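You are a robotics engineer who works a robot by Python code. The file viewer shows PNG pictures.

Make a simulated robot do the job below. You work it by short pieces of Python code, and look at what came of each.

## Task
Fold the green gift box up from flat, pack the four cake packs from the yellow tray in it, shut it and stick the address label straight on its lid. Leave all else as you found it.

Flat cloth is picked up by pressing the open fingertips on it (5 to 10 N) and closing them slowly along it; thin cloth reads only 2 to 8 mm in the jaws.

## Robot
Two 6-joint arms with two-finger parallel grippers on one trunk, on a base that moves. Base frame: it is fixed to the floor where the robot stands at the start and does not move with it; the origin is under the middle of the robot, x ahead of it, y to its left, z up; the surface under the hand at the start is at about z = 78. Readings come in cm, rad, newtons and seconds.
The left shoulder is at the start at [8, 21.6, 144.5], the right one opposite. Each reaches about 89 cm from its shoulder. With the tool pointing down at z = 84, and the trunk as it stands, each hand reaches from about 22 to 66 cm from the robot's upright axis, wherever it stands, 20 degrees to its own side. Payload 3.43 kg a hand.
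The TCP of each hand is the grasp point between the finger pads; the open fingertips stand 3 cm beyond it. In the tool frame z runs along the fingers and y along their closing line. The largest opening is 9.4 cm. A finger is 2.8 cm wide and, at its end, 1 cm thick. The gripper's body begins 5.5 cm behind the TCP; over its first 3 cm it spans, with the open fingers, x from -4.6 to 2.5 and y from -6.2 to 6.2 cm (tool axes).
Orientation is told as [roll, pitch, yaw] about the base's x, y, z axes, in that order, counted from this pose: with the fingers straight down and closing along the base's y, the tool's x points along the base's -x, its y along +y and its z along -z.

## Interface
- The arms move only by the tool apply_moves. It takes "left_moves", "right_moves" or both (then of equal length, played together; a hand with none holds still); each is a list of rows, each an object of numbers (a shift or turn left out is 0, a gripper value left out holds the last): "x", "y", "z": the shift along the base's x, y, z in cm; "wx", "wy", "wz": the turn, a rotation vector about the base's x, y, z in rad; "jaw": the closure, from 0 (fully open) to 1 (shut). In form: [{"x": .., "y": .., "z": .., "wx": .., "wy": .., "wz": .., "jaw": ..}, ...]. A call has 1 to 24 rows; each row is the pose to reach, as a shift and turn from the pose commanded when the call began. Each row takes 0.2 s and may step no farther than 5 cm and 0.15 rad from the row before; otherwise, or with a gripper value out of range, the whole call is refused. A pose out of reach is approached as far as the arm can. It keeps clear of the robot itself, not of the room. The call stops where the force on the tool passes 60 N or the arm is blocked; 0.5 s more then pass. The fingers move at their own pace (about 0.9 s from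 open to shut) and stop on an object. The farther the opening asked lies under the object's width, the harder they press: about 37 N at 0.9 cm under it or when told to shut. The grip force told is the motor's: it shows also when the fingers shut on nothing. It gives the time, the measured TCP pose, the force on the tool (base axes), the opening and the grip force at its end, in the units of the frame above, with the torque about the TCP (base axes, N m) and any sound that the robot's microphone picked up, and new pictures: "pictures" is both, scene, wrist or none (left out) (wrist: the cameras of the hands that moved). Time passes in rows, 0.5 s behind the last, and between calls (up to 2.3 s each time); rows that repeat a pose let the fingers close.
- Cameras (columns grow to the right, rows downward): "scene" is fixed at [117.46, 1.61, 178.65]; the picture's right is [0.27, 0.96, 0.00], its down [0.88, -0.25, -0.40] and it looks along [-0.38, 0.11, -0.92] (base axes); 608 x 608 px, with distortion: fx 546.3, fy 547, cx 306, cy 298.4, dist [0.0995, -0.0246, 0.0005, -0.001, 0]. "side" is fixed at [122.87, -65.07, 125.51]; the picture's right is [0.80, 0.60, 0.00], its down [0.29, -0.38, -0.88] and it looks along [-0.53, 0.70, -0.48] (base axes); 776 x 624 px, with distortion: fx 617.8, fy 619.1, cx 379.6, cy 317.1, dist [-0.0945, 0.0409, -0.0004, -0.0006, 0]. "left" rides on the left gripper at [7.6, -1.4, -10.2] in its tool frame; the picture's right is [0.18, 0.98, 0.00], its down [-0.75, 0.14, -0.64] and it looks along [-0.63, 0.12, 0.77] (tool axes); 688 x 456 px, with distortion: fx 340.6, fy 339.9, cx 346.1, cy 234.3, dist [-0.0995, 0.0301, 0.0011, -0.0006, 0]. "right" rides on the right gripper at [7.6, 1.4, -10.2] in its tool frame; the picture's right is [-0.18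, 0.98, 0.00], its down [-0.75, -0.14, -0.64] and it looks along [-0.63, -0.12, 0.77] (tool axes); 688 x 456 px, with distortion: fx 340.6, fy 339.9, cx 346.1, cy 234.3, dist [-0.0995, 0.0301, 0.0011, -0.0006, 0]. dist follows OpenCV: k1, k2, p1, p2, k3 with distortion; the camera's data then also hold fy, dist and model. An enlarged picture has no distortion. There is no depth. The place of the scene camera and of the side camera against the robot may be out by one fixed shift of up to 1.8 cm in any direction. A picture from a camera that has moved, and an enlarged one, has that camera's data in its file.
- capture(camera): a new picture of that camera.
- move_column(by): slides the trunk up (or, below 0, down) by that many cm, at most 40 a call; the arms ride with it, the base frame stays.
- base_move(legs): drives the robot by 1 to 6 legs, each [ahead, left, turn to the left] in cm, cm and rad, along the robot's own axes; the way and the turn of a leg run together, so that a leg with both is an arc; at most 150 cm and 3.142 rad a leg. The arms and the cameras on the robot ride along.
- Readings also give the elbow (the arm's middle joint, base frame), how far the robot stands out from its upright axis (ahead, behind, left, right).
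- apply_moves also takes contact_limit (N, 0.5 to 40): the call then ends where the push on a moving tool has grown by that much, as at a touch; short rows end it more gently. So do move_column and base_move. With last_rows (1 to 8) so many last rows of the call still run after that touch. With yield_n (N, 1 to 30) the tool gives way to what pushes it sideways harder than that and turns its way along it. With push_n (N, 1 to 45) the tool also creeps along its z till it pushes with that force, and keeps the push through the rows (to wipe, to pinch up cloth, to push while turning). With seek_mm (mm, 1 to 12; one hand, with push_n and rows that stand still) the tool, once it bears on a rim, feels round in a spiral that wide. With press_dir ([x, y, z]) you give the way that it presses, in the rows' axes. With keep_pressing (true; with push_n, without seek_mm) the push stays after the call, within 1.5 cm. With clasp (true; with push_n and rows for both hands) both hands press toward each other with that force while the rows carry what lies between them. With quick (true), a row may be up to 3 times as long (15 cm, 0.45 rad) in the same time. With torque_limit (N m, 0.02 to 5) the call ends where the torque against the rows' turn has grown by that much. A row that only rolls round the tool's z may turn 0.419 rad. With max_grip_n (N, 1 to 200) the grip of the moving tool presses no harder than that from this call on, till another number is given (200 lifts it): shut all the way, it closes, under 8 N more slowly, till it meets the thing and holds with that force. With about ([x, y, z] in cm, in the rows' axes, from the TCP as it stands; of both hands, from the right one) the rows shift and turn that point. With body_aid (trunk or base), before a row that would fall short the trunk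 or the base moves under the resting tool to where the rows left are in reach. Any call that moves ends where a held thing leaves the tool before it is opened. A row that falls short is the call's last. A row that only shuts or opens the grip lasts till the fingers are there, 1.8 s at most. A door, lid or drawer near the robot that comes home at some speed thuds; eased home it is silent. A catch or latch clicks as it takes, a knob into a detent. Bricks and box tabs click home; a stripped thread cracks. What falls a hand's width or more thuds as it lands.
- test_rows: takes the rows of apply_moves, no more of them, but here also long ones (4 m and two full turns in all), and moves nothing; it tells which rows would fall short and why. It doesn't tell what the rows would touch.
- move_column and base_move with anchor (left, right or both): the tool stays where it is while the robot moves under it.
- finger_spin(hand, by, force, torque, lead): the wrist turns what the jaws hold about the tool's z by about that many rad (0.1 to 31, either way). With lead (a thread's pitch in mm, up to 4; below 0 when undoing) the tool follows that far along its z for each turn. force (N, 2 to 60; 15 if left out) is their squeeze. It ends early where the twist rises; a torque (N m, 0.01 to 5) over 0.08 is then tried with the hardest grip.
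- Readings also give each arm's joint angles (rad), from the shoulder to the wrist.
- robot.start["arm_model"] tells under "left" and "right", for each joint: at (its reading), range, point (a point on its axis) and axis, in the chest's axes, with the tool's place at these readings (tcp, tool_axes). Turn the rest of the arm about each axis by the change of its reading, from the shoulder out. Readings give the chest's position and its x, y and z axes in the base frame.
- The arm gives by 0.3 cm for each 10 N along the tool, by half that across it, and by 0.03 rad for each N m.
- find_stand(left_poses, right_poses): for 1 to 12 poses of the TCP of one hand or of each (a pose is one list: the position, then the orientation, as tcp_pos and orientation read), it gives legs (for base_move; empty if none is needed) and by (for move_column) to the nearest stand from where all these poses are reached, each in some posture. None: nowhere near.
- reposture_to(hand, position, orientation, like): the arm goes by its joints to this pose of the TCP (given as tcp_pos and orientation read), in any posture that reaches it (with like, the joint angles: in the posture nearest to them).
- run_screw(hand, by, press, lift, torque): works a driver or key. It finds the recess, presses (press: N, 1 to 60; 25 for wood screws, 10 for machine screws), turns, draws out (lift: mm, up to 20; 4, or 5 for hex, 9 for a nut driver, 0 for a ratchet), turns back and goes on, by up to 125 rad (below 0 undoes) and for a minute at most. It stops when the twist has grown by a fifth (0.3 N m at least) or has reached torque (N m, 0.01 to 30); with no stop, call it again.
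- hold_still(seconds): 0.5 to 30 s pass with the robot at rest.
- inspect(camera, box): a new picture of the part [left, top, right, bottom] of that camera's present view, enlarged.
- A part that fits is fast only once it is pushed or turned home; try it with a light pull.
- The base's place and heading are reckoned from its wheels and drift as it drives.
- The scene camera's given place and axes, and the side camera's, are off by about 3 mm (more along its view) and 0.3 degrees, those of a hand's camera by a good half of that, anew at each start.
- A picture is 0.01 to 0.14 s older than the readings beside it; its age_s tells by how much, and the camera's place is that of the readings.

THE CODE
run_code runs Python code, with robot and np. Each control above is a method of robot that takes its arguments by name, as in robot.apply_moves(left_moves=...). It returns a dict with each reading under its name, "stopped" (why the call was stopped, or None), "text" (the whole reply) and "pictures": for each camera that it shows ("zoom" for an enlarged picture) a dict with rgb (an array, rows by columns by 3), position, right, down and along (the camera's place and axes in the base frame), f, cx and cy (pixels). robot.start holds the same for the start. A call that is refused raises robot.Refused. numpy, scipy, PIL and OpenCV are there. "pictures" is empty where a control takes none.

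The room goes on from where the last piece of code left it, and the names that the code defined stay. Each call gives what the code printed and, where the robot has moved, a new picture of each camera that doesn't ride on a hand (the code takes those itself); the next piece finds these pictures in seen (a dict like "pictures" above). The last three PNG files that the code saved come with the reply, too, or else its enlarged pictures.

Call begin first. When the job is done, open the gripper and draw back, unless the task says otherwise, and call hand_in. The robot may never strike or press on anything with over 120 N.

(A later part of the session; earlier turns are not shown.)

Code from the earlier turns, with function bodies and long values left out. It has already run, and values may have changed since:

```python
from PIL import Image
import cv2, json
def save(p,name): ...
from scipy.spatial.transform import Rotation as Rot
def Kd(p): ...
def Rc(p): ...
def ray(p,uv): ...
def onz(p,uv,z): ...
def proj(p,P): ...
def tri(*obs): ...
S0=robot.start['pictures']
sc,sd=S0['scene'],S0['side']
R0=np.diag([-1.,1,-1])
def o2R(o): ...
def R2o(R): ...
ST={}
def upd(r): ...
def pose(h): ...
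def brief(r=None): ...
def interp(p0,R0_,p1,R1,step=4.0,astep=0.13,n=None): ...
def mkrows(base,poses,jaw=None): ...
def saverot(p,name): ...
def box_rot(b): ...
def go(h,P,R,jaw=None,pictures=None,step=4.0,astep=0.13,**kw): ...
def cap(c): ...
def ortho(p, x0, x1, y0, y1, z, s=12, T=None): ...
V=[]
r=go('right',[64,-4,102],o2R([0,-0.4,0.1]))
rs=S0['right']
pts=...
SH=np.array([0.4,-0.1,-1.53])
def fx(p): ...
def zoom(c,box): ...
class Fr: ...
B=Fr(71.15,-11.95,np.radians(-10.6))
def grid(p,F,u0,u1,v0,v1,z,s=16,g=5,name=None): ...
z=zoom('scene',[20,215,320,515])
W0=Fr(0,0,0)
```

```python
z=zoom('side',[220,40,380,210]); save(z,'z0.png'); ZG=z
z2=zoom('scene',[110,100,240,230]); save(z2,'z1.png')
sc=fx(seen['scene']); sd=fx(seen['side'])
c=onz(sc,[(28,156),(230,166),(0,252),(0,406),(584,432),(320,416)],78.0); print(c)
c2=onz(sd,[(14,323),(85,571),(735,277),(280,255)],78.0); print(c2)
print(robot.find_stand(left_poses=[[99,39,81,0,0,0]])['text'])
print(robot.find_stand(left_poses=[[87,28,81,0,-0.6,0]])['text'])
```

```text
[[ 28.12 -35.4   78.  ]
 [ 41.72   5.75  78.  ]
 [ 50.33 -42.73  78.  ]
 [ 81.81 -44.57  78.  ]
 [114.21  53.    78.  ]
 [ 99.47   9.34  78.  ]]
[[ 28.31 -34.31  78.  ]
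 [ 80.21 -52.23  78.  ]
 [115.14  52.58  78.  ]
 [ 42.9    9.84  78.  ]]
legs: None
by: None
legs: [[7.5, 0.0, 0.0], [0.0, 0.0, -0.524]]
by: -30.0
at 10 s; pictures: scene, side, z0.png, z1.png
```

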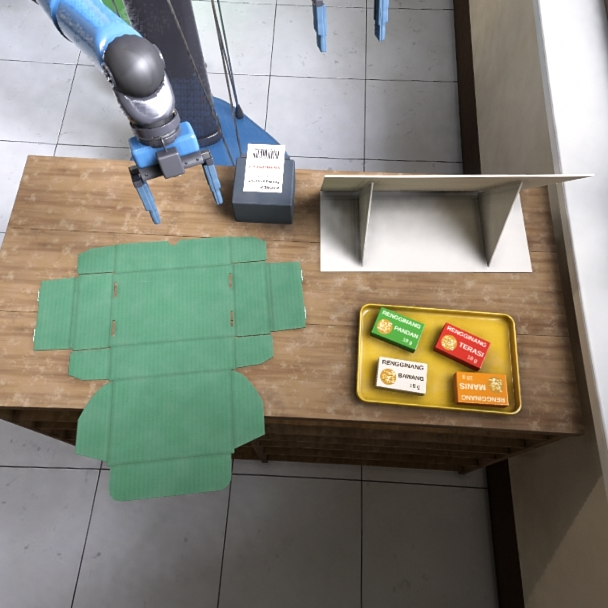

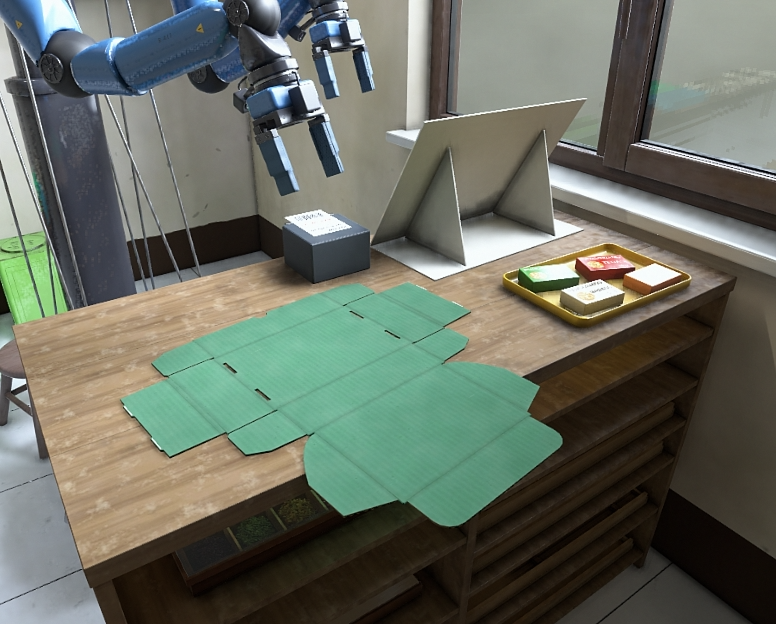

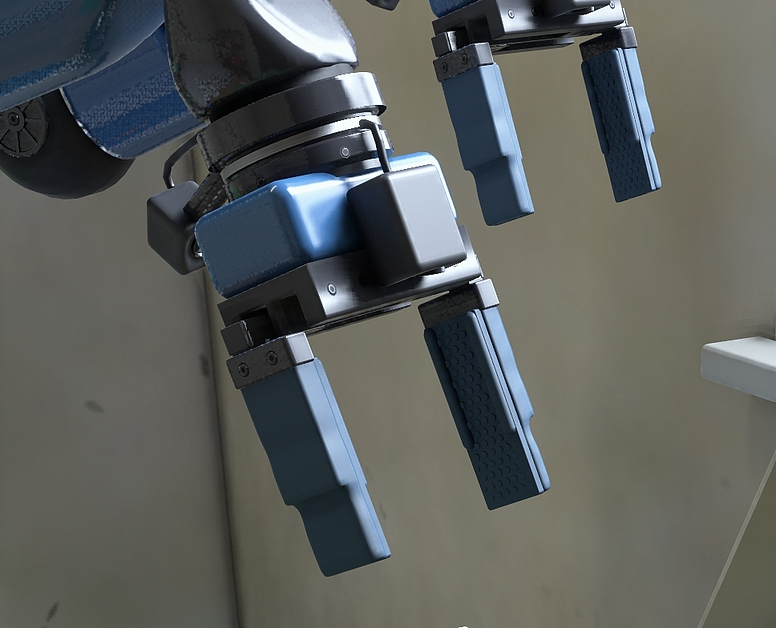

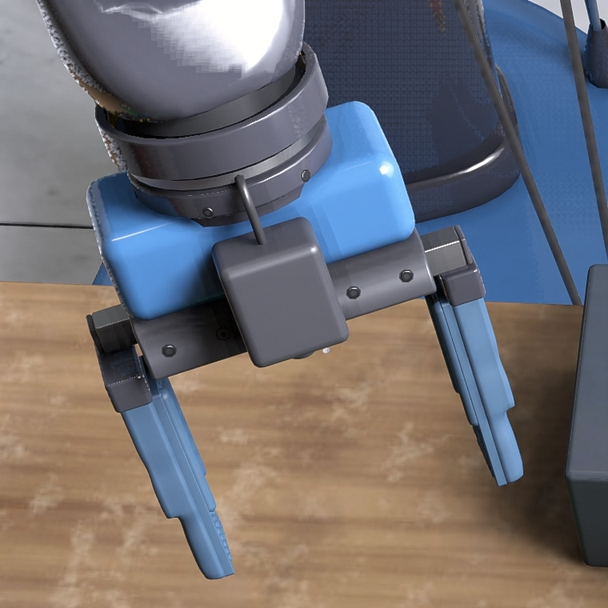

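```python
T=Fr(0,0,np.radians(-18.1))
SC0=fx(S0['scene']); SD0=fx(S0['side'])
r=go('right',[55,-12,105],o2R([0,-0.2,0.0]))
r=upd(robot.base_move(legs=[[0,0,-0.316],[6,0,0]]))
print(r['text'])
```

```text
time_s: 13.8
left_tcp_pos: [56.06, 14.1, 107.49]
left_orientation: [-0.002, -0.323, -0.355]
left_contact_force: [-0.6, -0.8, 0.4]
left_moment: [-0.01, 0.02, -0.03]
left_opening: 9.39
left_grip_force: 0.1
left_joint angles: [0.335, 0.0, 0.0, 2.316, 0.129, -2.009, -0.297]
left_elbow: [23.91, 15.98, 108.33]
right_tcp_pos: [54.34, -30.72, 104.88]
right_orientation: [-0.003, -0.195, -0.324]
right_contact_force: [0.1, -0.2, 0.7]
right_moment: [0.0, 0.03, 0.01]
right_opening: 9.39
right_grip_force: 0.1
right_joint angles: [-0.22, 0.325, 0.0, 1.805, -0.047, -1.932, 0.201]
right_elbow: [21.45, -26.38, 111.43]
trunk travel left (down, up): [-77.7, 6.3]
robot x, y, heading: [5.49, -1.78, -0.327]
stands out: [58.5, 40.4, 37.4, 35.5]
chest position: [6.03, -1.93, 144.59]
chest axes: [[0.9487, -0.3161, -0.0023], [0.3161, 0.9487, 0.0], [0.0022, -0.0007, 1.0]]
at 14 s; pictures: scene, side
```

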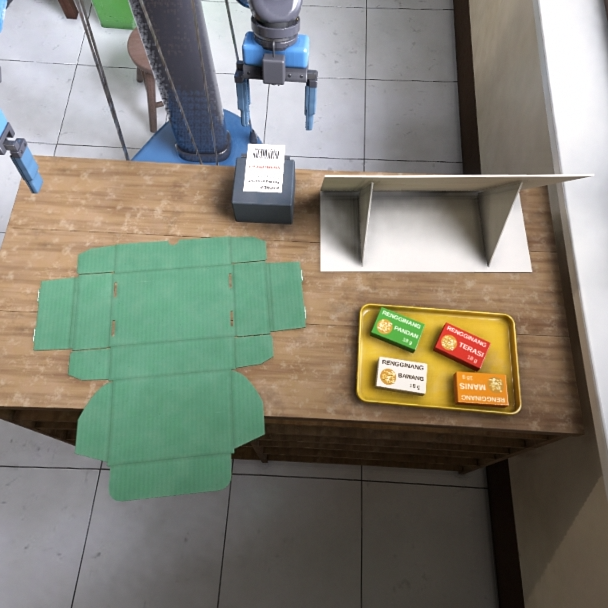

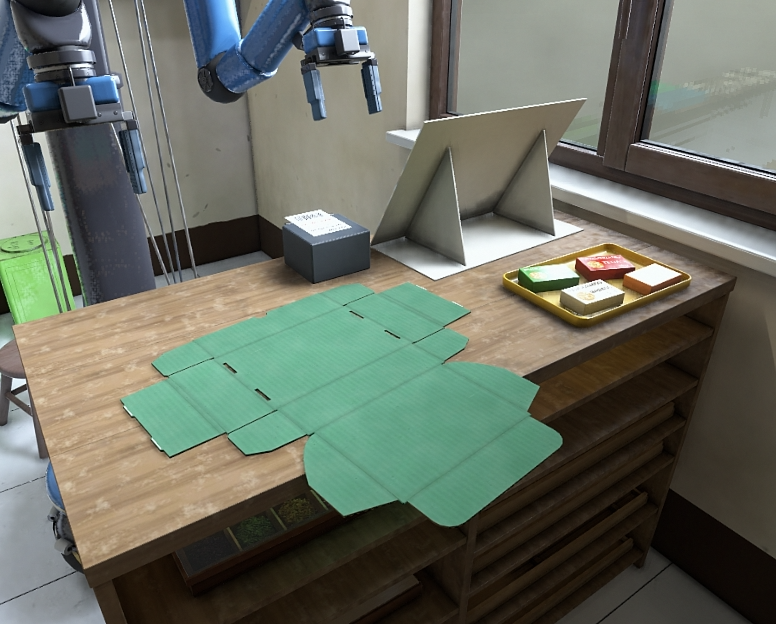

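```python
from scipy.optimize import least_squares
AM=robot.start['arm_model']
def fk(h,q,chest=None):
    m=AM[h]; Rr=np.eye(3); t=np.zeros(3); pts=[]
    for i in range(7):
        p=Rr@np.array(m['point'][i])+t; pts.append(p)
        a=np.array(m['axis'][i])
        if np.linalg.norm(a)<0.5: continue
        a=Rr@a/np.linalg.norm(a); Q=Rot.from_rotvec(a*(q[i]-m['at'][i])).as_matrix()
        Rr=Q@Rr; t=Q@(t-p)+p
    P=Rr@np.array(m['tcp'])+t; R=Rr@np.array(m['tool_axes']).T
    c,C=chest if chest is not None else chestnow()
    return C@P+c,C@R,[C@p+c for p in pts]
def chestnow(dz=0): 
    C=np.array(ST['chest axes']); 
    return np.array(ST['chest position'])+[0,0,dz],C
for h in('left','right'):
    for C in (np.array(ST['chest axes']),np.array(ST['chest axes']).T):
        P,R,pts=fk(h,ST[h+'_joint angles'],(np.array(ST['chest position']),C)); print(h,P,ST[h+'_tcp_pos'],R2o(R),pts[3])
```

```text
left [ 36.55  40.91 107.84] [56.06, 14.1, 107.49] [-0.   -0.33  0.29] [  9.79  23.31 108.38]
left [ 55.99  14.12 107.67] [56.06, 14.1, 107.49] [-0.   -0.32 -0.36] [ 24.03  16.08 108.34]
right [ 62.08   4.1  105.22] [54.34, -30.72, 104.88] [-0.   -0.2   0.32] [ 33.41 -12.1  111.51]
right [ 54.34 -30.65 104.96] [54.34, -30.72, 104.88] [ 0.   -0.2  -0.32] [ 21.71 -26.42 111.39]
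at 14 s; pictures: none, as the robot has not moved
```

```python
def chestnow(dz=0): return np.array(ST['chest position'])+[0,0,dz],np.array(ST['chest axes']).T
IDX=[0,1,3,4,5,6]
def ik(h,P,R,q0=None,chest=None):
    q0=np.array(ST[h+'_joint angles'] if q0 is None else q0,float); rg=np.array(AM[h]['range'])[IDX]
    def f(x):
        q=q0.copy(); q[IDX]=x; p,r,_=fk(h,q,chest)
        return np.r_[p-P,20*Rot.from_matrix(r@R.T).as_rotvec()]
    s=least_squares(f,np.clip(q0[IDX],rg[:,0]+1e-4,rg[:,1]-1e-4),bounds=(rg[:,0],rg[:,1]),xtol=1e-5,ftol=1e-6)
    q=q0.copy(); q[IDX]=s.x
    return q,float(np.linalg.norm(s.fun))
def boxpts(x,y,z,d=1.0):
    ax=[np.linspace(a,b,max(2,int(np.ceil((b-a)/d))+1)) for a,b in(x,y,z)]
    G=np.stack(np.meshgrid(*ax,indexing='ij'),-1).reshape(-1,3)
    m=np.zeros(len(G),bool)
    for i,a in enumerate(ax): m|=(G[:,i]==a[0])|(G[:,i]==a[-1])
    return G[m]
def cyl(a,b,r,d=1.5):
    a=np.array(a,float);b=np.array(b,float);v=b-a;L=np.linalg.norm(v);v/=L
    e=np.cross(v,[0.3,0.5,0.8]);e/=np.linalg.norm(e);f=np.cross(v,e)
    th=np.linspace(0,2*np.pi,16,endpoint=False)
    return np.concatenate([a+v*t+r*(np.outer(np.cos(th),e)+np.outer(np.sin(th),f)) for t in np.linspace(0,L,int(L/d)+2)])
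def sph(c,r):
    i=np.arange(120)+.5;ph=np.arccos(1-2*i/120);th=np.pi*(1+5**.5)*i
    return np.array(c)+r*np.c_[np.cos(th)*np.sin(ph),np.sin(th)*np.sin(ph),np.cos(ph)]
def handparts(h,op):
    s=-1 if h=='left' else 1; o=op/2; D={}
    D['fingers']=np.concatenate([boxpts((-1.15,1.15),(o,o+1),(0,3),.5),boxpts((-1.15,1.15),(-o-1,-o),(0,3),.5),boxpts((-1.4,1.4),(o,o+1.4),(-5.5,0),.7),boxpts((-1.4,1.4),(-o-1.4,-o),(-5.5,0),.7)])
    w=max(5.3,o+1.5)
    D['body']=np.concatenate([boxpts((-2.5,2.5),(-w,w),(-8,-5.5)),boxpts((-3,3),(-5.3,5.3),(-12,-8)),boxpts((-4.7,-2.5),(-1.7,1.7),(-11,-6.8))])
    D['cam']=boxpts((5,10),(s*1.4-2,s*1.4+2),(-13.5,-8.5))
    D['wrist']=np.concatenate([cyl((0,0,-12),(0,0,-20.5),4.0),sph((0,0,-20.5),4.8)])
    return D
def armpts(h,P,R,op,q=None,chest=None):
    D={k:v@R.T+P for k,v in handparts(h,op).items()}
    if q is not None:
        _,_,pts=fk(h,q,chest); D['fore']=cyl(pts[3],pts[5],4.5,2.5); D['elbow']=sph(pts[3],5.5)
    return D
from scipy.spatial import cKDTree
def clear(A,Bb):
    best=(1e9,None,None)
    for kb,vb in Bb.items():
        t=cKDTree(vb)
        for ka,va in A.items():
            d=t.query(va)[0].min()
            if d<best[0]: best=(round(float(d),1),ka,kb)
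    return best
YAW=T.a
def RT(yaw=0,lean=(0,0,0),F=None):
    # tool down, turned by yaw in frame F, then turned by rotvec lean (frame F axes)
    F=F or T
    return F.R@Rot.from_rotvec(lean).as_matrix()@Rot.from_euler('z',yaw).as_matrix()@R0
r=upd(robot.move_column(by=-8)); 
r=go('right',T.w([66,0,98]),RT(0,(0,0,0))); a=cap('right')
r=go('left',T.w([62,22,100]),RT(0,(0,-0.05,0))); b=cap('left')
brief(r)
grid(a,B,-16,16,-28,28,78.3,18,name='g0.png'); grid(b,B,-16,16,-28,28,78.3,18,name='g1.png');
```

```text
t=17.4 stop=None
 left: p=[56.58, 13.35, 99.48] o=[-0.002, -0.317, -0.355] F=[-0.7, -0.2, -0.5] M=[0.0, 0.01, 0.03] open=9.39 g=0.1
 right: p=[62.71, -20.76, 97.97] o=[-0.004, -0.001, -0.316] F=[0.4, 0.0, -0.1] M=[0.02, 0.01, 0.01] open=9.39 g=0.0
 # left hand out of reach, approached as far as the arm can: row 1 (row 1: joint 5 at its end (1 is at the shoulder); short by 2.2 cm and 0.035 rad)
 # left joints allow a turn about the tool's z of: [2.618, -3.142]
at 17 s; pictures: scene, side, g0.png, g1.png
```

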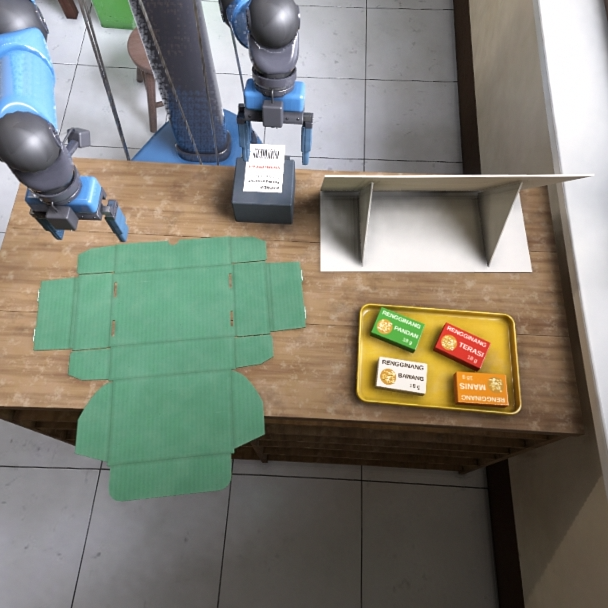

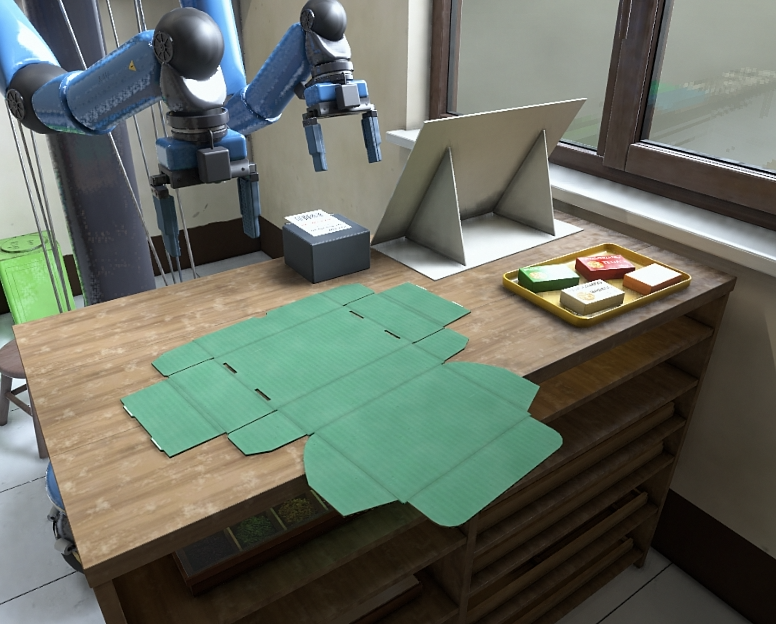

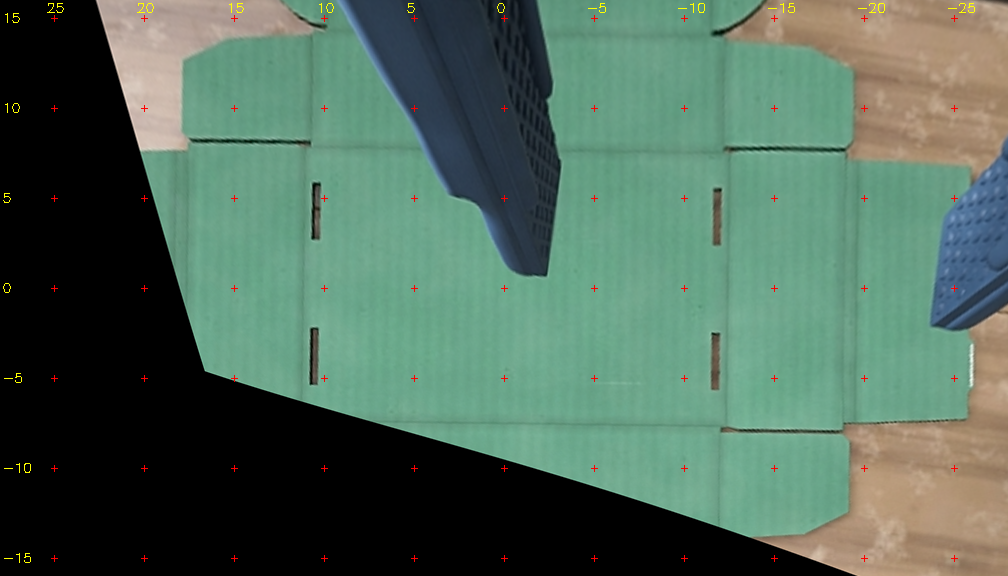

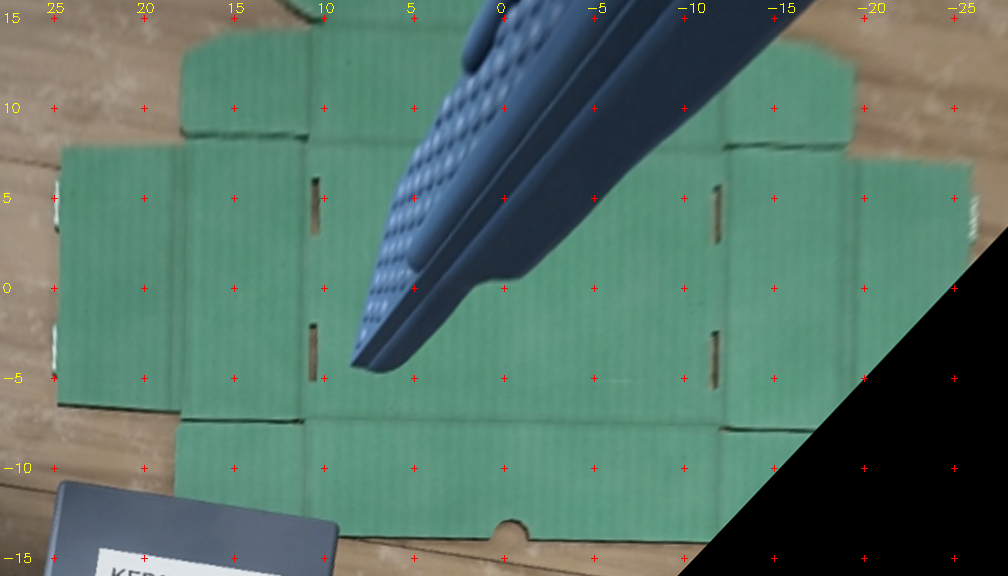

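```python
o=B.w([0.18,-0.62,0]); Bold=B; B=Fr(o[0],o[1],B.a+np.radians(-0.87))
Z0=78.3
SL=np.array([[4.04,11.15,Z0],[-4.04,11.15,Z0],[4.04,-11.15,Z0],[-4.04,-11.15,Z0]])
def rigid2(A,Bp):
    a=A[:,:2]-A[:,:2].mean(0);b=Bp[:,:2]-Bp[:,:2].mean(0)
    ang=np.arctan2((a[:,0]*b[:,1]-a[:,1]*b[:,0]).sum(),(a*b).sum()); R=Rot.from_euler('z',ang).as_matrix()
    t=Bp.mean(0)-R@A.mean(0); t[2]=0
    return R,t
CORR={'scene':(np.eye(3),SH.copy()),'side':(np.eye(3),SH.copy())}
def fx(p,c=None):
    if c is None: c='scene' if p['position'][2]>150 else 'side'
    R,t=CORR[c]; q=dict(p); q['position']=R@np.array(p['position'])+t
    for k in('right','down','along'): q[k]=R@np.array(p[k])
    return q
def recal(c,A,Bp):
    R,t=rigid2(A,Bp); R1,t1=CORR[c]; CORR[c]=(R@R1,R@t1+t); print(c,np.degrees(np.arctan2(R[1,0],R[0,0])),(A@R.T+t-Bp))
recal('scene',Bold.w([[3.7,10.9,Z0],[-4.45,10.9,Z0],[3.65,-11.45,Z0],[-4.45,-11.45,Z0]]),B.w(SL))
za=zoom('side',[105,335,325,480]); zb=zoom('side',[280,265,500,410])
A=np.r_[onz(zb,[(395.5,303),(271,233.5)],Z0),onz(za,[(561,264),(447.5,173)],Z0)]
recal('side',A,B.w(SL))
# fold model: panels as (parent, hinge point, hinge axis, outline) in flat coordinates (u,v)
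def mir(L): return [(u,-v) for u,v in L]
PAN={'base':(None,None,None,[(-7.7,-11.8),(-7.7,11.8),(7.7,11.8),(7.7,-11.8)]),
 'front':('base',(-7.7,0),(0,1,0),[(-7.7,-11.5),(-14.2,-11.5),(-14.2,11.5),(-7.7,11.5)]),
 'back':('base',(7.7,0),(0,-1,0),[(7.7,-11.5),(14.2,-11.5),(14.2,11.5),(7.7,11.5)]),
 'lid':('back',(14.2,0),(0,-1,0),[(14.2,-10.7),(29.2,-10.7),(29.2,10.7),(14.2,10.7)]),
 'tuck':('lid',(29.2,0),(0,-1,0),[(29.2,-10.2),(33.3,-10.2),(34.5,-9.6),(35,-8.3),(35,8.3),(34.5,9.6),(33.3,10.2),(29.2,10.2)])}
for n,s in(('L',1),('R',-1)):
    m=(lambda L:L) if s==1 else mir
    PAN['fe'+n]=('front',(0,11.5*s),(s,0,0),m([(-8,11.5),(-8,18.7),(-12.4,18.7),(-13.7,16.3),(-14,11.5)]))
    PAN['be'+n]=('back',(0,11.5*s),(s,0,0),m([(8,11.5),(8,18.7),(12.4,18.7),(13.7,16.3),(14,11.5)]))
    PAN['out'+n]=('base',(0,11.8*s),(s,0,0),m([(-7.8,11.8),(-7.8,18.35),(7.8,18.35),(7.8,11.8)]))
    PAN['top'+n]=('out'+n,(0,18.35*s),(s,0,0),m([(-7.4,18.35),(-7.4,19.0),(7.4,19.0),(7.4,18.35)]))
    PAN['in'+n]=('top'+n,(0,19.0*s),(s,0,0),m([(-7.4,19.0),(-7.1,25.3),(-5.5,25.3),(-5.3,25.6),(-2.8,25.6),(-2.6,25.3),(2.6,25.3),(2.8,25.6),(5.3,25.6),(5.5,25.3),(7.1,25.3),(7.4,19.0)]))
    PAN['dust'+n]=('lid',(0,10.7*s),(s,0,0),m([(14.6,10.7),(14.8,11.7),(16,13.3),(18,14.8),(20.8,16.25),(26.5,16.25),(28.5,10.7)]))
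ANG={k:0. for k in PAN}
ZH=78.3
def ptf(k,ang=None):
    ang=ang or ANG
    par,hp,ax,_=PAN[k]
    if par is None: return np.eye(3),np.zeros(3)
    Rp,tp=ptf(par,ang); Q=Rot.from_rotvec(np.array(ax,float)*np.radians(ang[k])).as_matrix(); h=np.array([hp[0],hp[1],ZH])
    return Rp@Q,Rp@(h-Q@h)+tp
def ppt(k,uv,ang=None,F=None,dz=0):
    R,t=ptf(k,ang); uv=np.array(uv,float).reshape(-1,2)
    return (F or B).w(np.c_[uv,np.full(len(uv),Z0+dz)]@R.T+t)
def overlay(p,name=None,ang=None,F=None,hands=False,rot=False,keys=None):
    im=np.ascontiguousarray(np.asarray(p['rgb']).astype(np.uint8)).copy()
    def line(Pw,col,closed=True):
        Pw=np.r_[Pw,Pw[:1]] if closed else Pw
        Q=np.concatenate([np.linspace(a,b,8) for a,b in zip(Pw[:-1],Pw[1:])])
        c=(Q-p['position'])@Rc(p).T
        ok=(c[:,2]>1)&((c[:,0]**2+c[:,1]**2)<2.3*c[:,2]**2)
        uv=proj(p,Q)
        for i in range(len(Q)-1):
            if ok[i] and ok[i+1]: cv2.line(im,tuple(int(round(x*16)) for x in uv[i]),tuple(int(round(x*16)) for x in uv[i+1]),col,1,cv2.LINE_AA,4)
    for k in (keys or PAN): line(ppt(k,PAN[k][3],ang,F),(255,0,0))
    for u,v,_ in SL: line(ppt('base',[(u-1.55,v-.2),(u+1.55,v-.2),(u+1.55,v+.2),(u-1.55,v+.2)],ang,F),(255,0,255))
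    if hands:
        for h in('left','right'):
            P,R=pose(h);o=ST[h+'_opening']/2
            for s in(1,-1):
                line(np.array([(-1.15,s*o,3),(1.15,s*o,3),(1.15,s*(o+1),3),(-1.15,s*(o+1),3)])@R.T+P,(255,255,0))
                line(np.array([(-1.15,s*o,3),(1.15,s*o,3),(1.15,s*o,0),(-1.15,s*o,0)])@R.T+P,(255,255,0))
    if rot: im=im[::-1,::-1]
    if name: Image.fromarray(np.ascontiguousarray(im)).save(name)
    return im
def zat(c,Pw,half):
    p=fx(S0[c]); uv=proj(p,Pw)[0]; d=np.linalg.norm(np.array(Pw)-p['position']); hp=half*p['f']/d
    H,Wd=p['rgb'].shape[:2]; hx=hp*Wd/H
    cx=np.clip(uv[0],hx,Wd-hx); cy=np.clip(uv[1],hp,H-hp)
    return zoom(c,[cx-hx,cy-hp,cx+hx,cy+hp])
overlay(zoom('scene',[10,170,340,500]),'z0.png',hands=True); overlay(zoom('side',[90,130,590,532]),'z1.png',hands=True);
```

```text
scene -0.8133700850499749 [[ 0.04  0.02  0.  ]
 [-0.03  0.03  0.  ]
 [ 0.   -0.02  0.  ]
 [-0.02 -0.03  0.  ]]
side -0.5827118643887225 [[ 0.   -0.04  0.  ]
 [-0.02  0.03  0.  ]
 [ 0.01  0.01  0.  ]
 [ 0.    0.    0.  ]]
at 17 s; pictures: z0.png, z1.png
```

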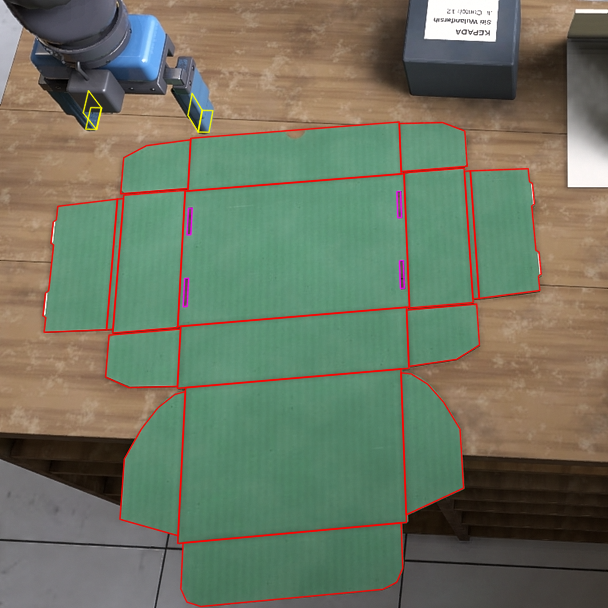

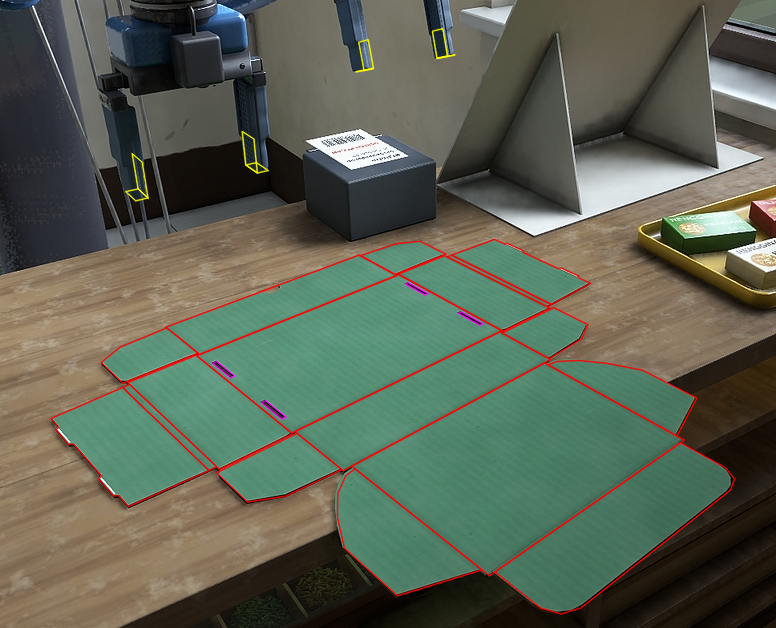

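```python
Rq,tq=CORR['scene']; o=Rq@(-SH)+tq; T=Fr(o[0],o[1],np.radians(-18.1-0.75)); print(T.o,T.l([5.5,-1.8,0]),T.l(B.o),np.degrees(B.a-T.a))
def cmd(h):
    P,R=pose(h); F=np.array(ST[h+'_contact_force'],float)
    if np.linalg.norm(F)<2: return P,R
    f=R.T@F; d=R@(f*np.array([.015,.015,.03]))
    M=np.array(ST[h+'_moment'],float)
    return P-d,Rot.from_rotvec(-0.03*M).as_matrix()@R
def jawv(op): return float(np.clip(1-op/9.4,0,1))
def path(h,wps,step=4.0,astep=0.13):
    cur=cmd(h); out=[]
    for w in wps:
        P=np.array(w[0],float); R=w[1] if w[1] is not None else cur[1]
        out+=interp(*cur,P,R,step,astep); cur=(P,R)
    return out
def check(h,ps,op=None,other=True,every=1,verbose=True):
    q=None; worst=0; cl=(1e9,); o='left' if h=='right' else 'right'
    O=armpts(o,*pose(o),ST[o+'_opening'],ST[o+'_joint angles']) if other else None
    for i,(P,R) in enumerate(ps):
        q,e=ik(h,P,R,q); worst=max(worst,e)
        if other and (i%every==0 or i==len(ps)-1): cl=min(cl,clear(armpts(h,P,R,ST[h+'_opening'] if op is None else op,q),O)+(i,))
    if verbose: print(h,'ik err',round(worst,2),'clear',cl,'q',q)
    return worst,cl
def run(h,ps,jaw=None,test=True,**kw):
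    r=None
    for i in range(0,len(ps),24):
        j=jaw[i:i+24] if hasattr(jaw,'__len__') else jaw
        rows=mkrows(cmd(h),ps[i:i+24],j)
        if test:
            t=robot.test_rows(**{h+'_moves':rows})['text']
            if 'every row is in reach' not in t: raise RuntimeError(t)
        r=upd(robot.apply_moves(**{h+'_moves':rows},**kw))
        if r['stopped'] or 'out of reach' in r['text']: break
    return r
def mv(h,*wps,step=4.0,astep=0.13,**kw): return run(h,path(h,wps,step,astep),**kw)
def rel(h,d,F=None,n=None,**kw):
    P,R=cmd(h); d=np.array(d,float); d=(F.R@d) if F else d
    return run(h,interp(P,R,P+d,R,n=n),**kw)
def setjaw(h,op,**kw):
    return upd(robot.apply_moves(**{h+'_moves':[dict(jaw=jawv(op))]},**kw))
def tip(Pt,R,off=(0,0,3)): return np.array(Pt,float)-R@np.array(off,float)
def tippos(h,off=(0,0,3)): P,R=pose(h); return P+R@np.array(off,float)
r=mv('right',(T.w([60,-20,96]),RT(0,(0,-0.1,0))))
Rl=RT(0,F=B)
ps=path('left',[(T.w([64,19,96]),RT(0,(0,-0.2,0))),(tip(B.w([-4.5,0,86]),Rl),Rl),(tip(B.w([-4.5,0,79.3]),Rl),Rl)])
check('left',ps)
r=run('left',ps); brief(r)
r=rel('left',[0,0,-1.6],n=8,contact_limit=4); brief(r); print(B.l(tippos('left')))
```

```text
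[0.67 0.56 0.  ] [ 5.33 -0.67  0.  ] [71.   10.34  0.  ] 7.380000000000001
left ik err 0.0 clear (17.5, 'body', 'fingers', 7) q [-0.22  0.57  0.    0.94 -0.   -1.52  0.34]
t=21.7 stop=None
 left: p=[66.61, -11.62, 82.32] o=[0.004, 0.006, -0.197] F=[-0.2, 0.0, 0.2] M=[-0.01, -0.01, 0.01] open=9.39 g=0.0
 right: p=[50.99, -37.69, 95.76] o=[0.005, -0.099, -0.329] F=[-0.6, 0.1, 0.3] M=[0.02, -0.01, -0.02] open=9.39 g=0.1
 # left joints allow a turn about the tool's z of: [3.316, -2.618]
t=23.8 stop=stopped in row 8 (left hand): the force on the tool changed by as much as was asked; the commanded pose now lies on the row's line, as far along as the tool got
 left: p=[66.63, -11.73, 81.35] o=[-0.001, 0.006, -0.196] F=[1.1, 0.2, 0.8] M=[-0.08, -0.04, 0.0] open=9.39 g=0.0
 right: p=[50.96, -37.65, 95.79] o=[0.005, -0.099, -0.329] F=[0.7, -0.6, 0.5] M=[-0.03, 0.02, -0.01] open=9.39 g=0.2
 # left joints allow a turn about the tool's z of: [3.316, -2.618]
 # stopped in row 8 (left hand): the force on the tool changed by as much as was asked; the commanded pose now lies on the row's line, as far along as the tool got
[-4.68 -0.07 78.35]
at 24 s; pictures: scene, side
```

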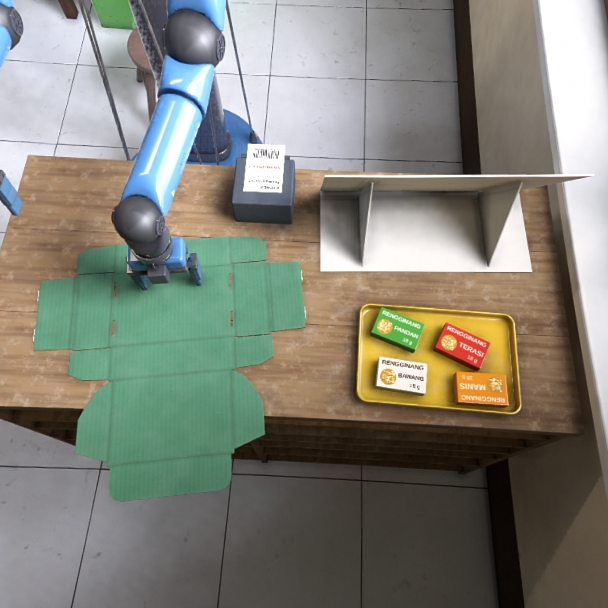

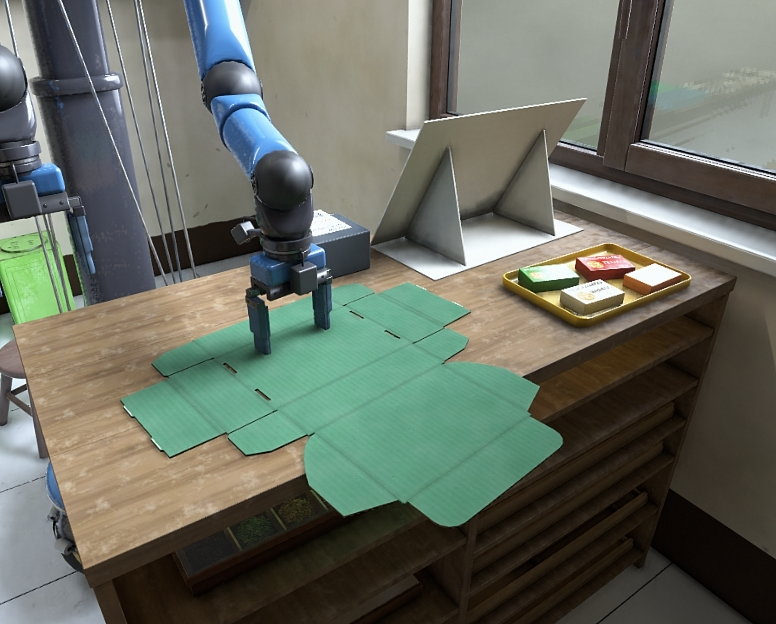

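```python
def carry(h,F0,F1,n):
    # poses that take the box from frame F0 to F1, hand riding along
    P,R=cmd(h); l=F0.l(P); Rl=F0.R.T@R; out=[]
    for i in range(1,n+1):
        t=i/n; o=F0.o*(1-t)+F1.o*t; F=Fr(o[0],o[1],F0.a*(1-t)+F1.a*t); out.append((F.w(l),F.R@Rl))
    return out
def TF(u,v,a=0): o=T.w([u,v,0]); return Fr(o[0],o[1],T.a+a)
B1=TF(67.5,3.5)
ps=carry('left',B,B1,10); check('left',ps)
P0=cmd('left')
r=run('left',[P0]*3+ps,push_n=6); brief(r)
B=B1
overlay(zat('scene',B.w([8,0,78]),32),'z0.png',hands=True);
```

```text
left ik err 0.0 clear (12.0, 'body', 'fingers', 9) q [-0.35  0.51  0.    1.02  0.   -1.54  0.34]
t=26.9 stop=None
 left: p=[61.17, -16.51, 81.19] o=[0.0, -0.001, -0.325] F=[2.0, 1.3, 3.5] M=[-0.1, -0.07, 0.09] open=9.39 g=0.0
 right: p=[50.86, -37.61, 95.79] o=[0.005, -0.099, -0.329] F=[0.4, 0.6, -0.2] M=[-0.01, 0.04, -0.04] open=9.39 g=0.0
 # left joints allow a turn about the tool's z of: [3.316, -2.618]
at 27 s; pictures: scene, side, z0.png
```

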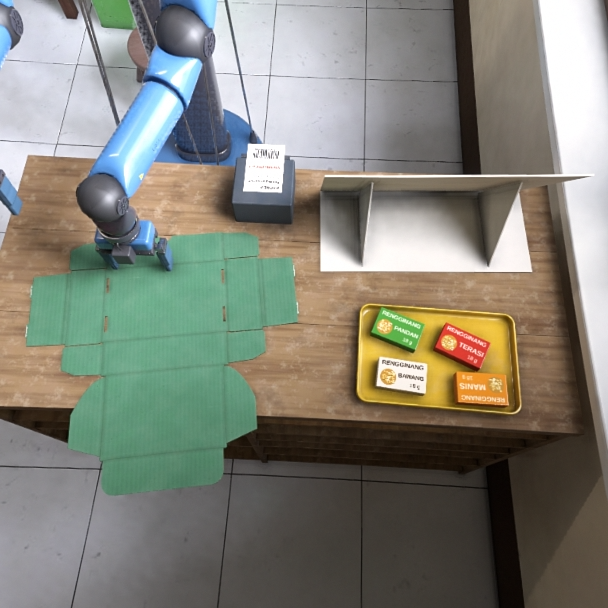

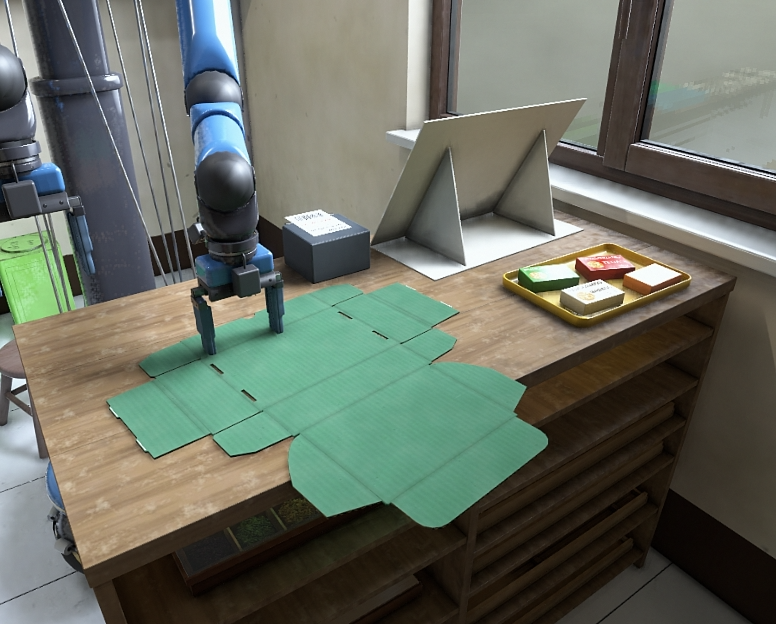

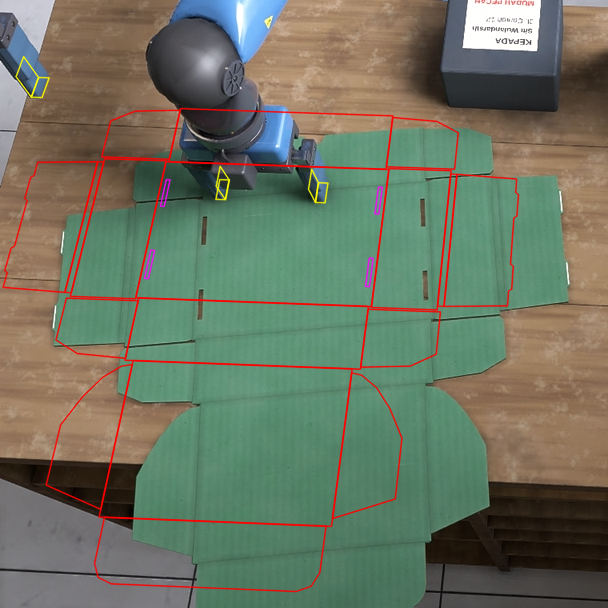

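```python
def findslots(F,c='scene',half=16,show=False):
    p=zat(c,F.w([0,0,78]),half); s=20
    im=ortho(p,-12,12,-17,17,Z0,s,F.w).astype(float)
    g=im[...,1]-im[...,0]
    m=(g<np.median(g)*0.35).astype(np.uint8)
    n,lab,st,ce=cv2.connectedComponentsWithStats(m); got=[]
    for i in range(1,n):
        ys,xs=np.nonzero(lab==i)
        if len(ys)<120 or len(ys)>1100: continue
        (cx,cy),(w,h),a=cv2.minAreaRect(np.c_[xs,ys].astype(np.float32))
        if 2.7*s<max(w,h)<3.5*s and min(w,h)<0.8*s: got.append([12-cy/s,17-cx/s,Z0])
    return np.array(got),p
def fitslots(F,c='scene'):
    got,p=findslots(F,c)
    if len(got)<2: print('slots',got); return F
    j=[np.argmin(np.linalg.norm(SL-g,axis=1)) for g in got]
    R,t=rigid2(SL[j],F.w(got)); F2=Fr(t[0],t[1],np.arctan2(R[1,0],R[0,0]))
    print('slots',len(got),'res',np.abs(F2.w(SL[j])-F.w(got)).max().round(2),'T',T.l(F2.o)[:2],'ang',round(np.degrees(F2.a-T.a),2))
    return F2
B=fitslots(TF(69.7,8.8,0.12))
r=run('left',[cmd('left')]*5,push_n=14); brief(r)
l=T.l(B.o); B1=TF(l[0]-0.5,l[1]-3,B.a-T.a)
r=run('left',carry('left',B,B1,8),push_n=14); brief(r)
B=fitslots(B1)
```

```text
slots 4 res 0.04 T [70.21  8.85] ang 7.55
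t=28.1 stop=None
 left: p=[61.17, -16.51, 81.18] o=[0.0, -0.001, -0.325] F=[-0.2, 2.3, 12.2] M=[-0.01, 0.0, 0.04] open=9.39 g=0.1
 right: p=[50.77, -37.6, 95.96] o=[0.006, -0.098, -0.33] F=[-0.3, -0.4, 0.6] M=[0.01, 0.02, -0.02] open=9.39 g=0.1
 # left joints allow a turn about the tool's z of: [3.316, -2.618]
t=30.1 stop=None
 left: p=[59.86, -19.08, 81.36] o=[0.0, -0.003, -0.325] F=[2.4, 6.7, 13.7] M=[0.1, -0.04, 0.01] open=9.36 g=0.1
 right: p=[50.78, -37.61, 95.8] o=[0.005, -0.1, -0.33] F=[0.0, -1.3, -0.2] M=[0.01, 0.0, 0.0] open=9.39 g=0.2
 # left joints allow a turn about the tool's z of: [3.316, -2.618]
slots 4 res 0.04 T [69.81  7.35] ang 8.41
at 30 s; pictures: scene, side, 059_zoom.png, 064_zoom.png
```

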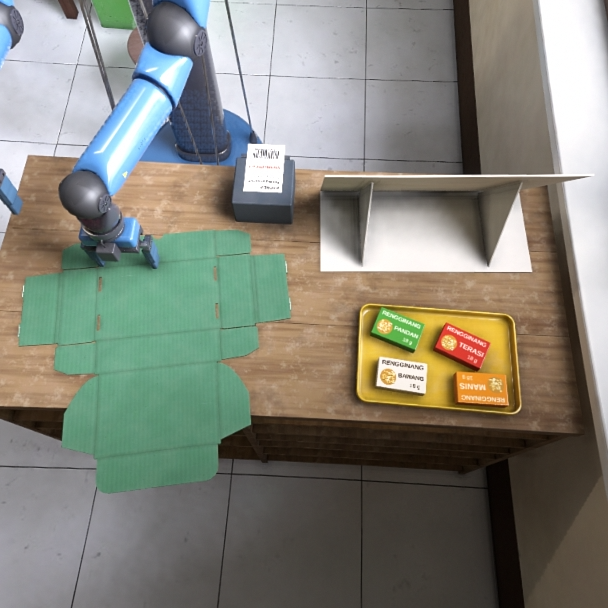

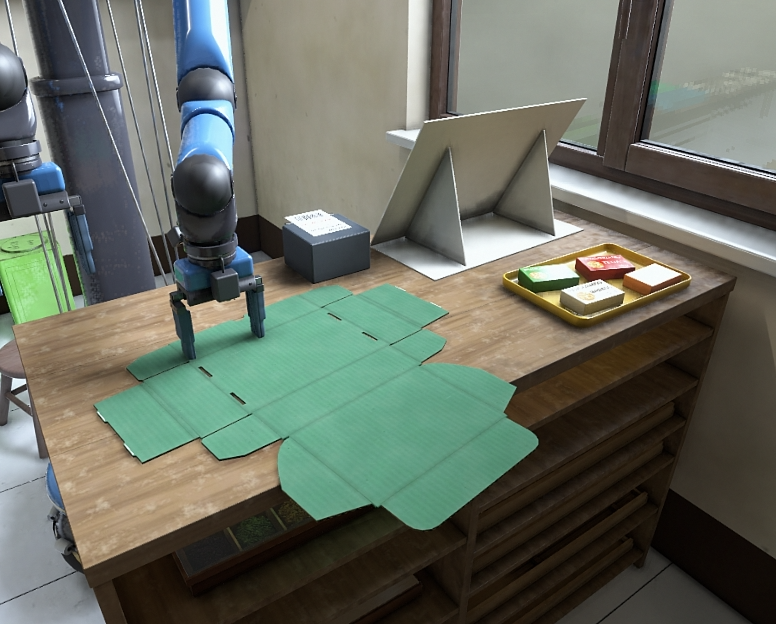

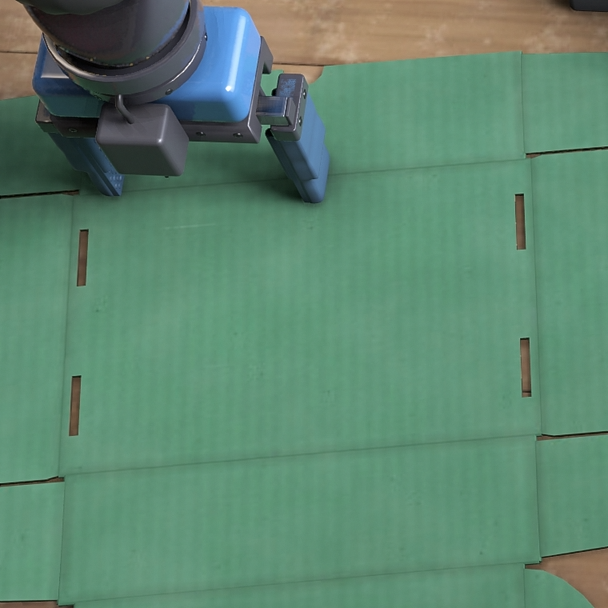

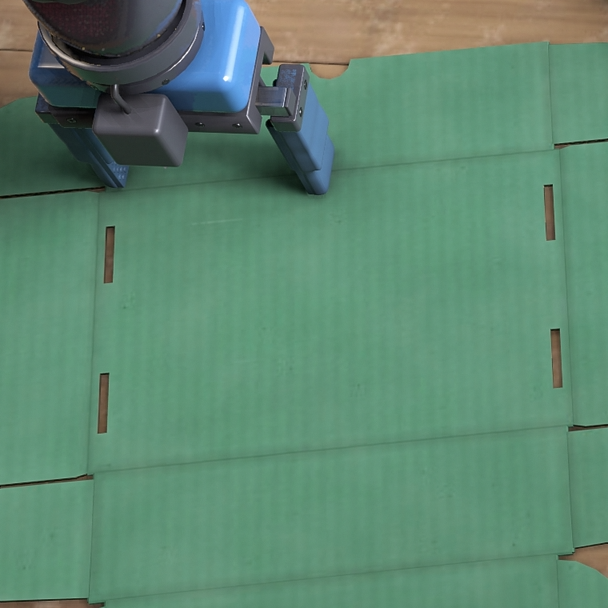

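```python
r=rel('left',[0,0,3]); 
r=upd(robot.move_column(by=-4)) if False else None
Rh=RT(0,(-0.4,-0.1,0),B)
def lowpt(R,op=0):
    o=op/2+1.0
    c=np.array([(x,y,3) for x in(-1.15,1.15) for y in(-o,o)]); z=(c@R.T)[:,2]; return c[np.argmin(z)],z.min()
def tipat(F,uv,z,R,op=0):
    # TCP so that the tip centre is over uv and the lowest corner is at height z
    P=tip(F.w([uv[0],uv[1],0]),R); P[2]=z-lowpt(R,op)[1]; return P
ps=path('left',[(tipat(B,(0,8.5),82,Rh),Rh),(tipat(B,(0,8.5),79.0,Rh),Rh)])
check('left',ps,op=0)
r=run('left',ps,jaw=1.0); brief(r)
Rf=RT(np.pi/2,(0,-0.07,0),B)
pad=(0,4.7,3)
ps=path('right',[(tip(B.w([-16,-5,90]),Rf,pad),Rf),(tip(B.w([-15.2,-5,78.1]),Rf,pad),Rf),(tip(B.w([-12.5,-5,81]),Rf,pad),Rf),(tip(B.w([-4,-5,83]),Rf,pad),Rf)])
check('right',ps)
for p in ps[-4:]: print(ik('right',*p))
```

```text
left ik err 0.0 clear (13.1, 'body', 'fingers', 0) q [ 0.06  0.48  0.    1.04  0.4  -1.4   0.04]
t=33.7 stop=None
 left: p=[70.41, -5.37, 82.26] o=[-0.398, -0.092, -0.164] F=[-0.4, 0.1, -0.9] M=[0.0, 0.01, -0.03] open=0.0 g=29.0
 right: p=[50.94, -37.71, 95.84] o=[0.006, -0.098, -0.33] F=[0.5, 0.1, -0.1] M=[0.02, 0.01, 0.02] open=9.39 g=0.0
 # left joints allow a turn about the tool's z of: [2.967, -2.967]
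right ik err 0.0 clear (7.8, 'body', 'body', 18) q [-0.4   0.89  0.    0.48 -0.02 -1.3  -1.3 ]
(array([-0.45,  0.51,  0.  ,  1.12, -0.02, -1.56, -1.26]), 1.0890069936513022e-10)
(array([-0.43,  0.61,  0.  ,  0.97, -0.02, -1.51, -1.28]), 4.258142618600311e-14)
(array([-0.42,  0.72,  0.  ,  0.78, -0.02, -1.44, -1.29]), 4.369802807631963e-13)
(array([-0.4 ,  0.89,  0.  ,  0.48, -0.02, -1.3 , -1.3 ]), 1.575326631322624e-10)
at 34 s; pictures: scene, side
```

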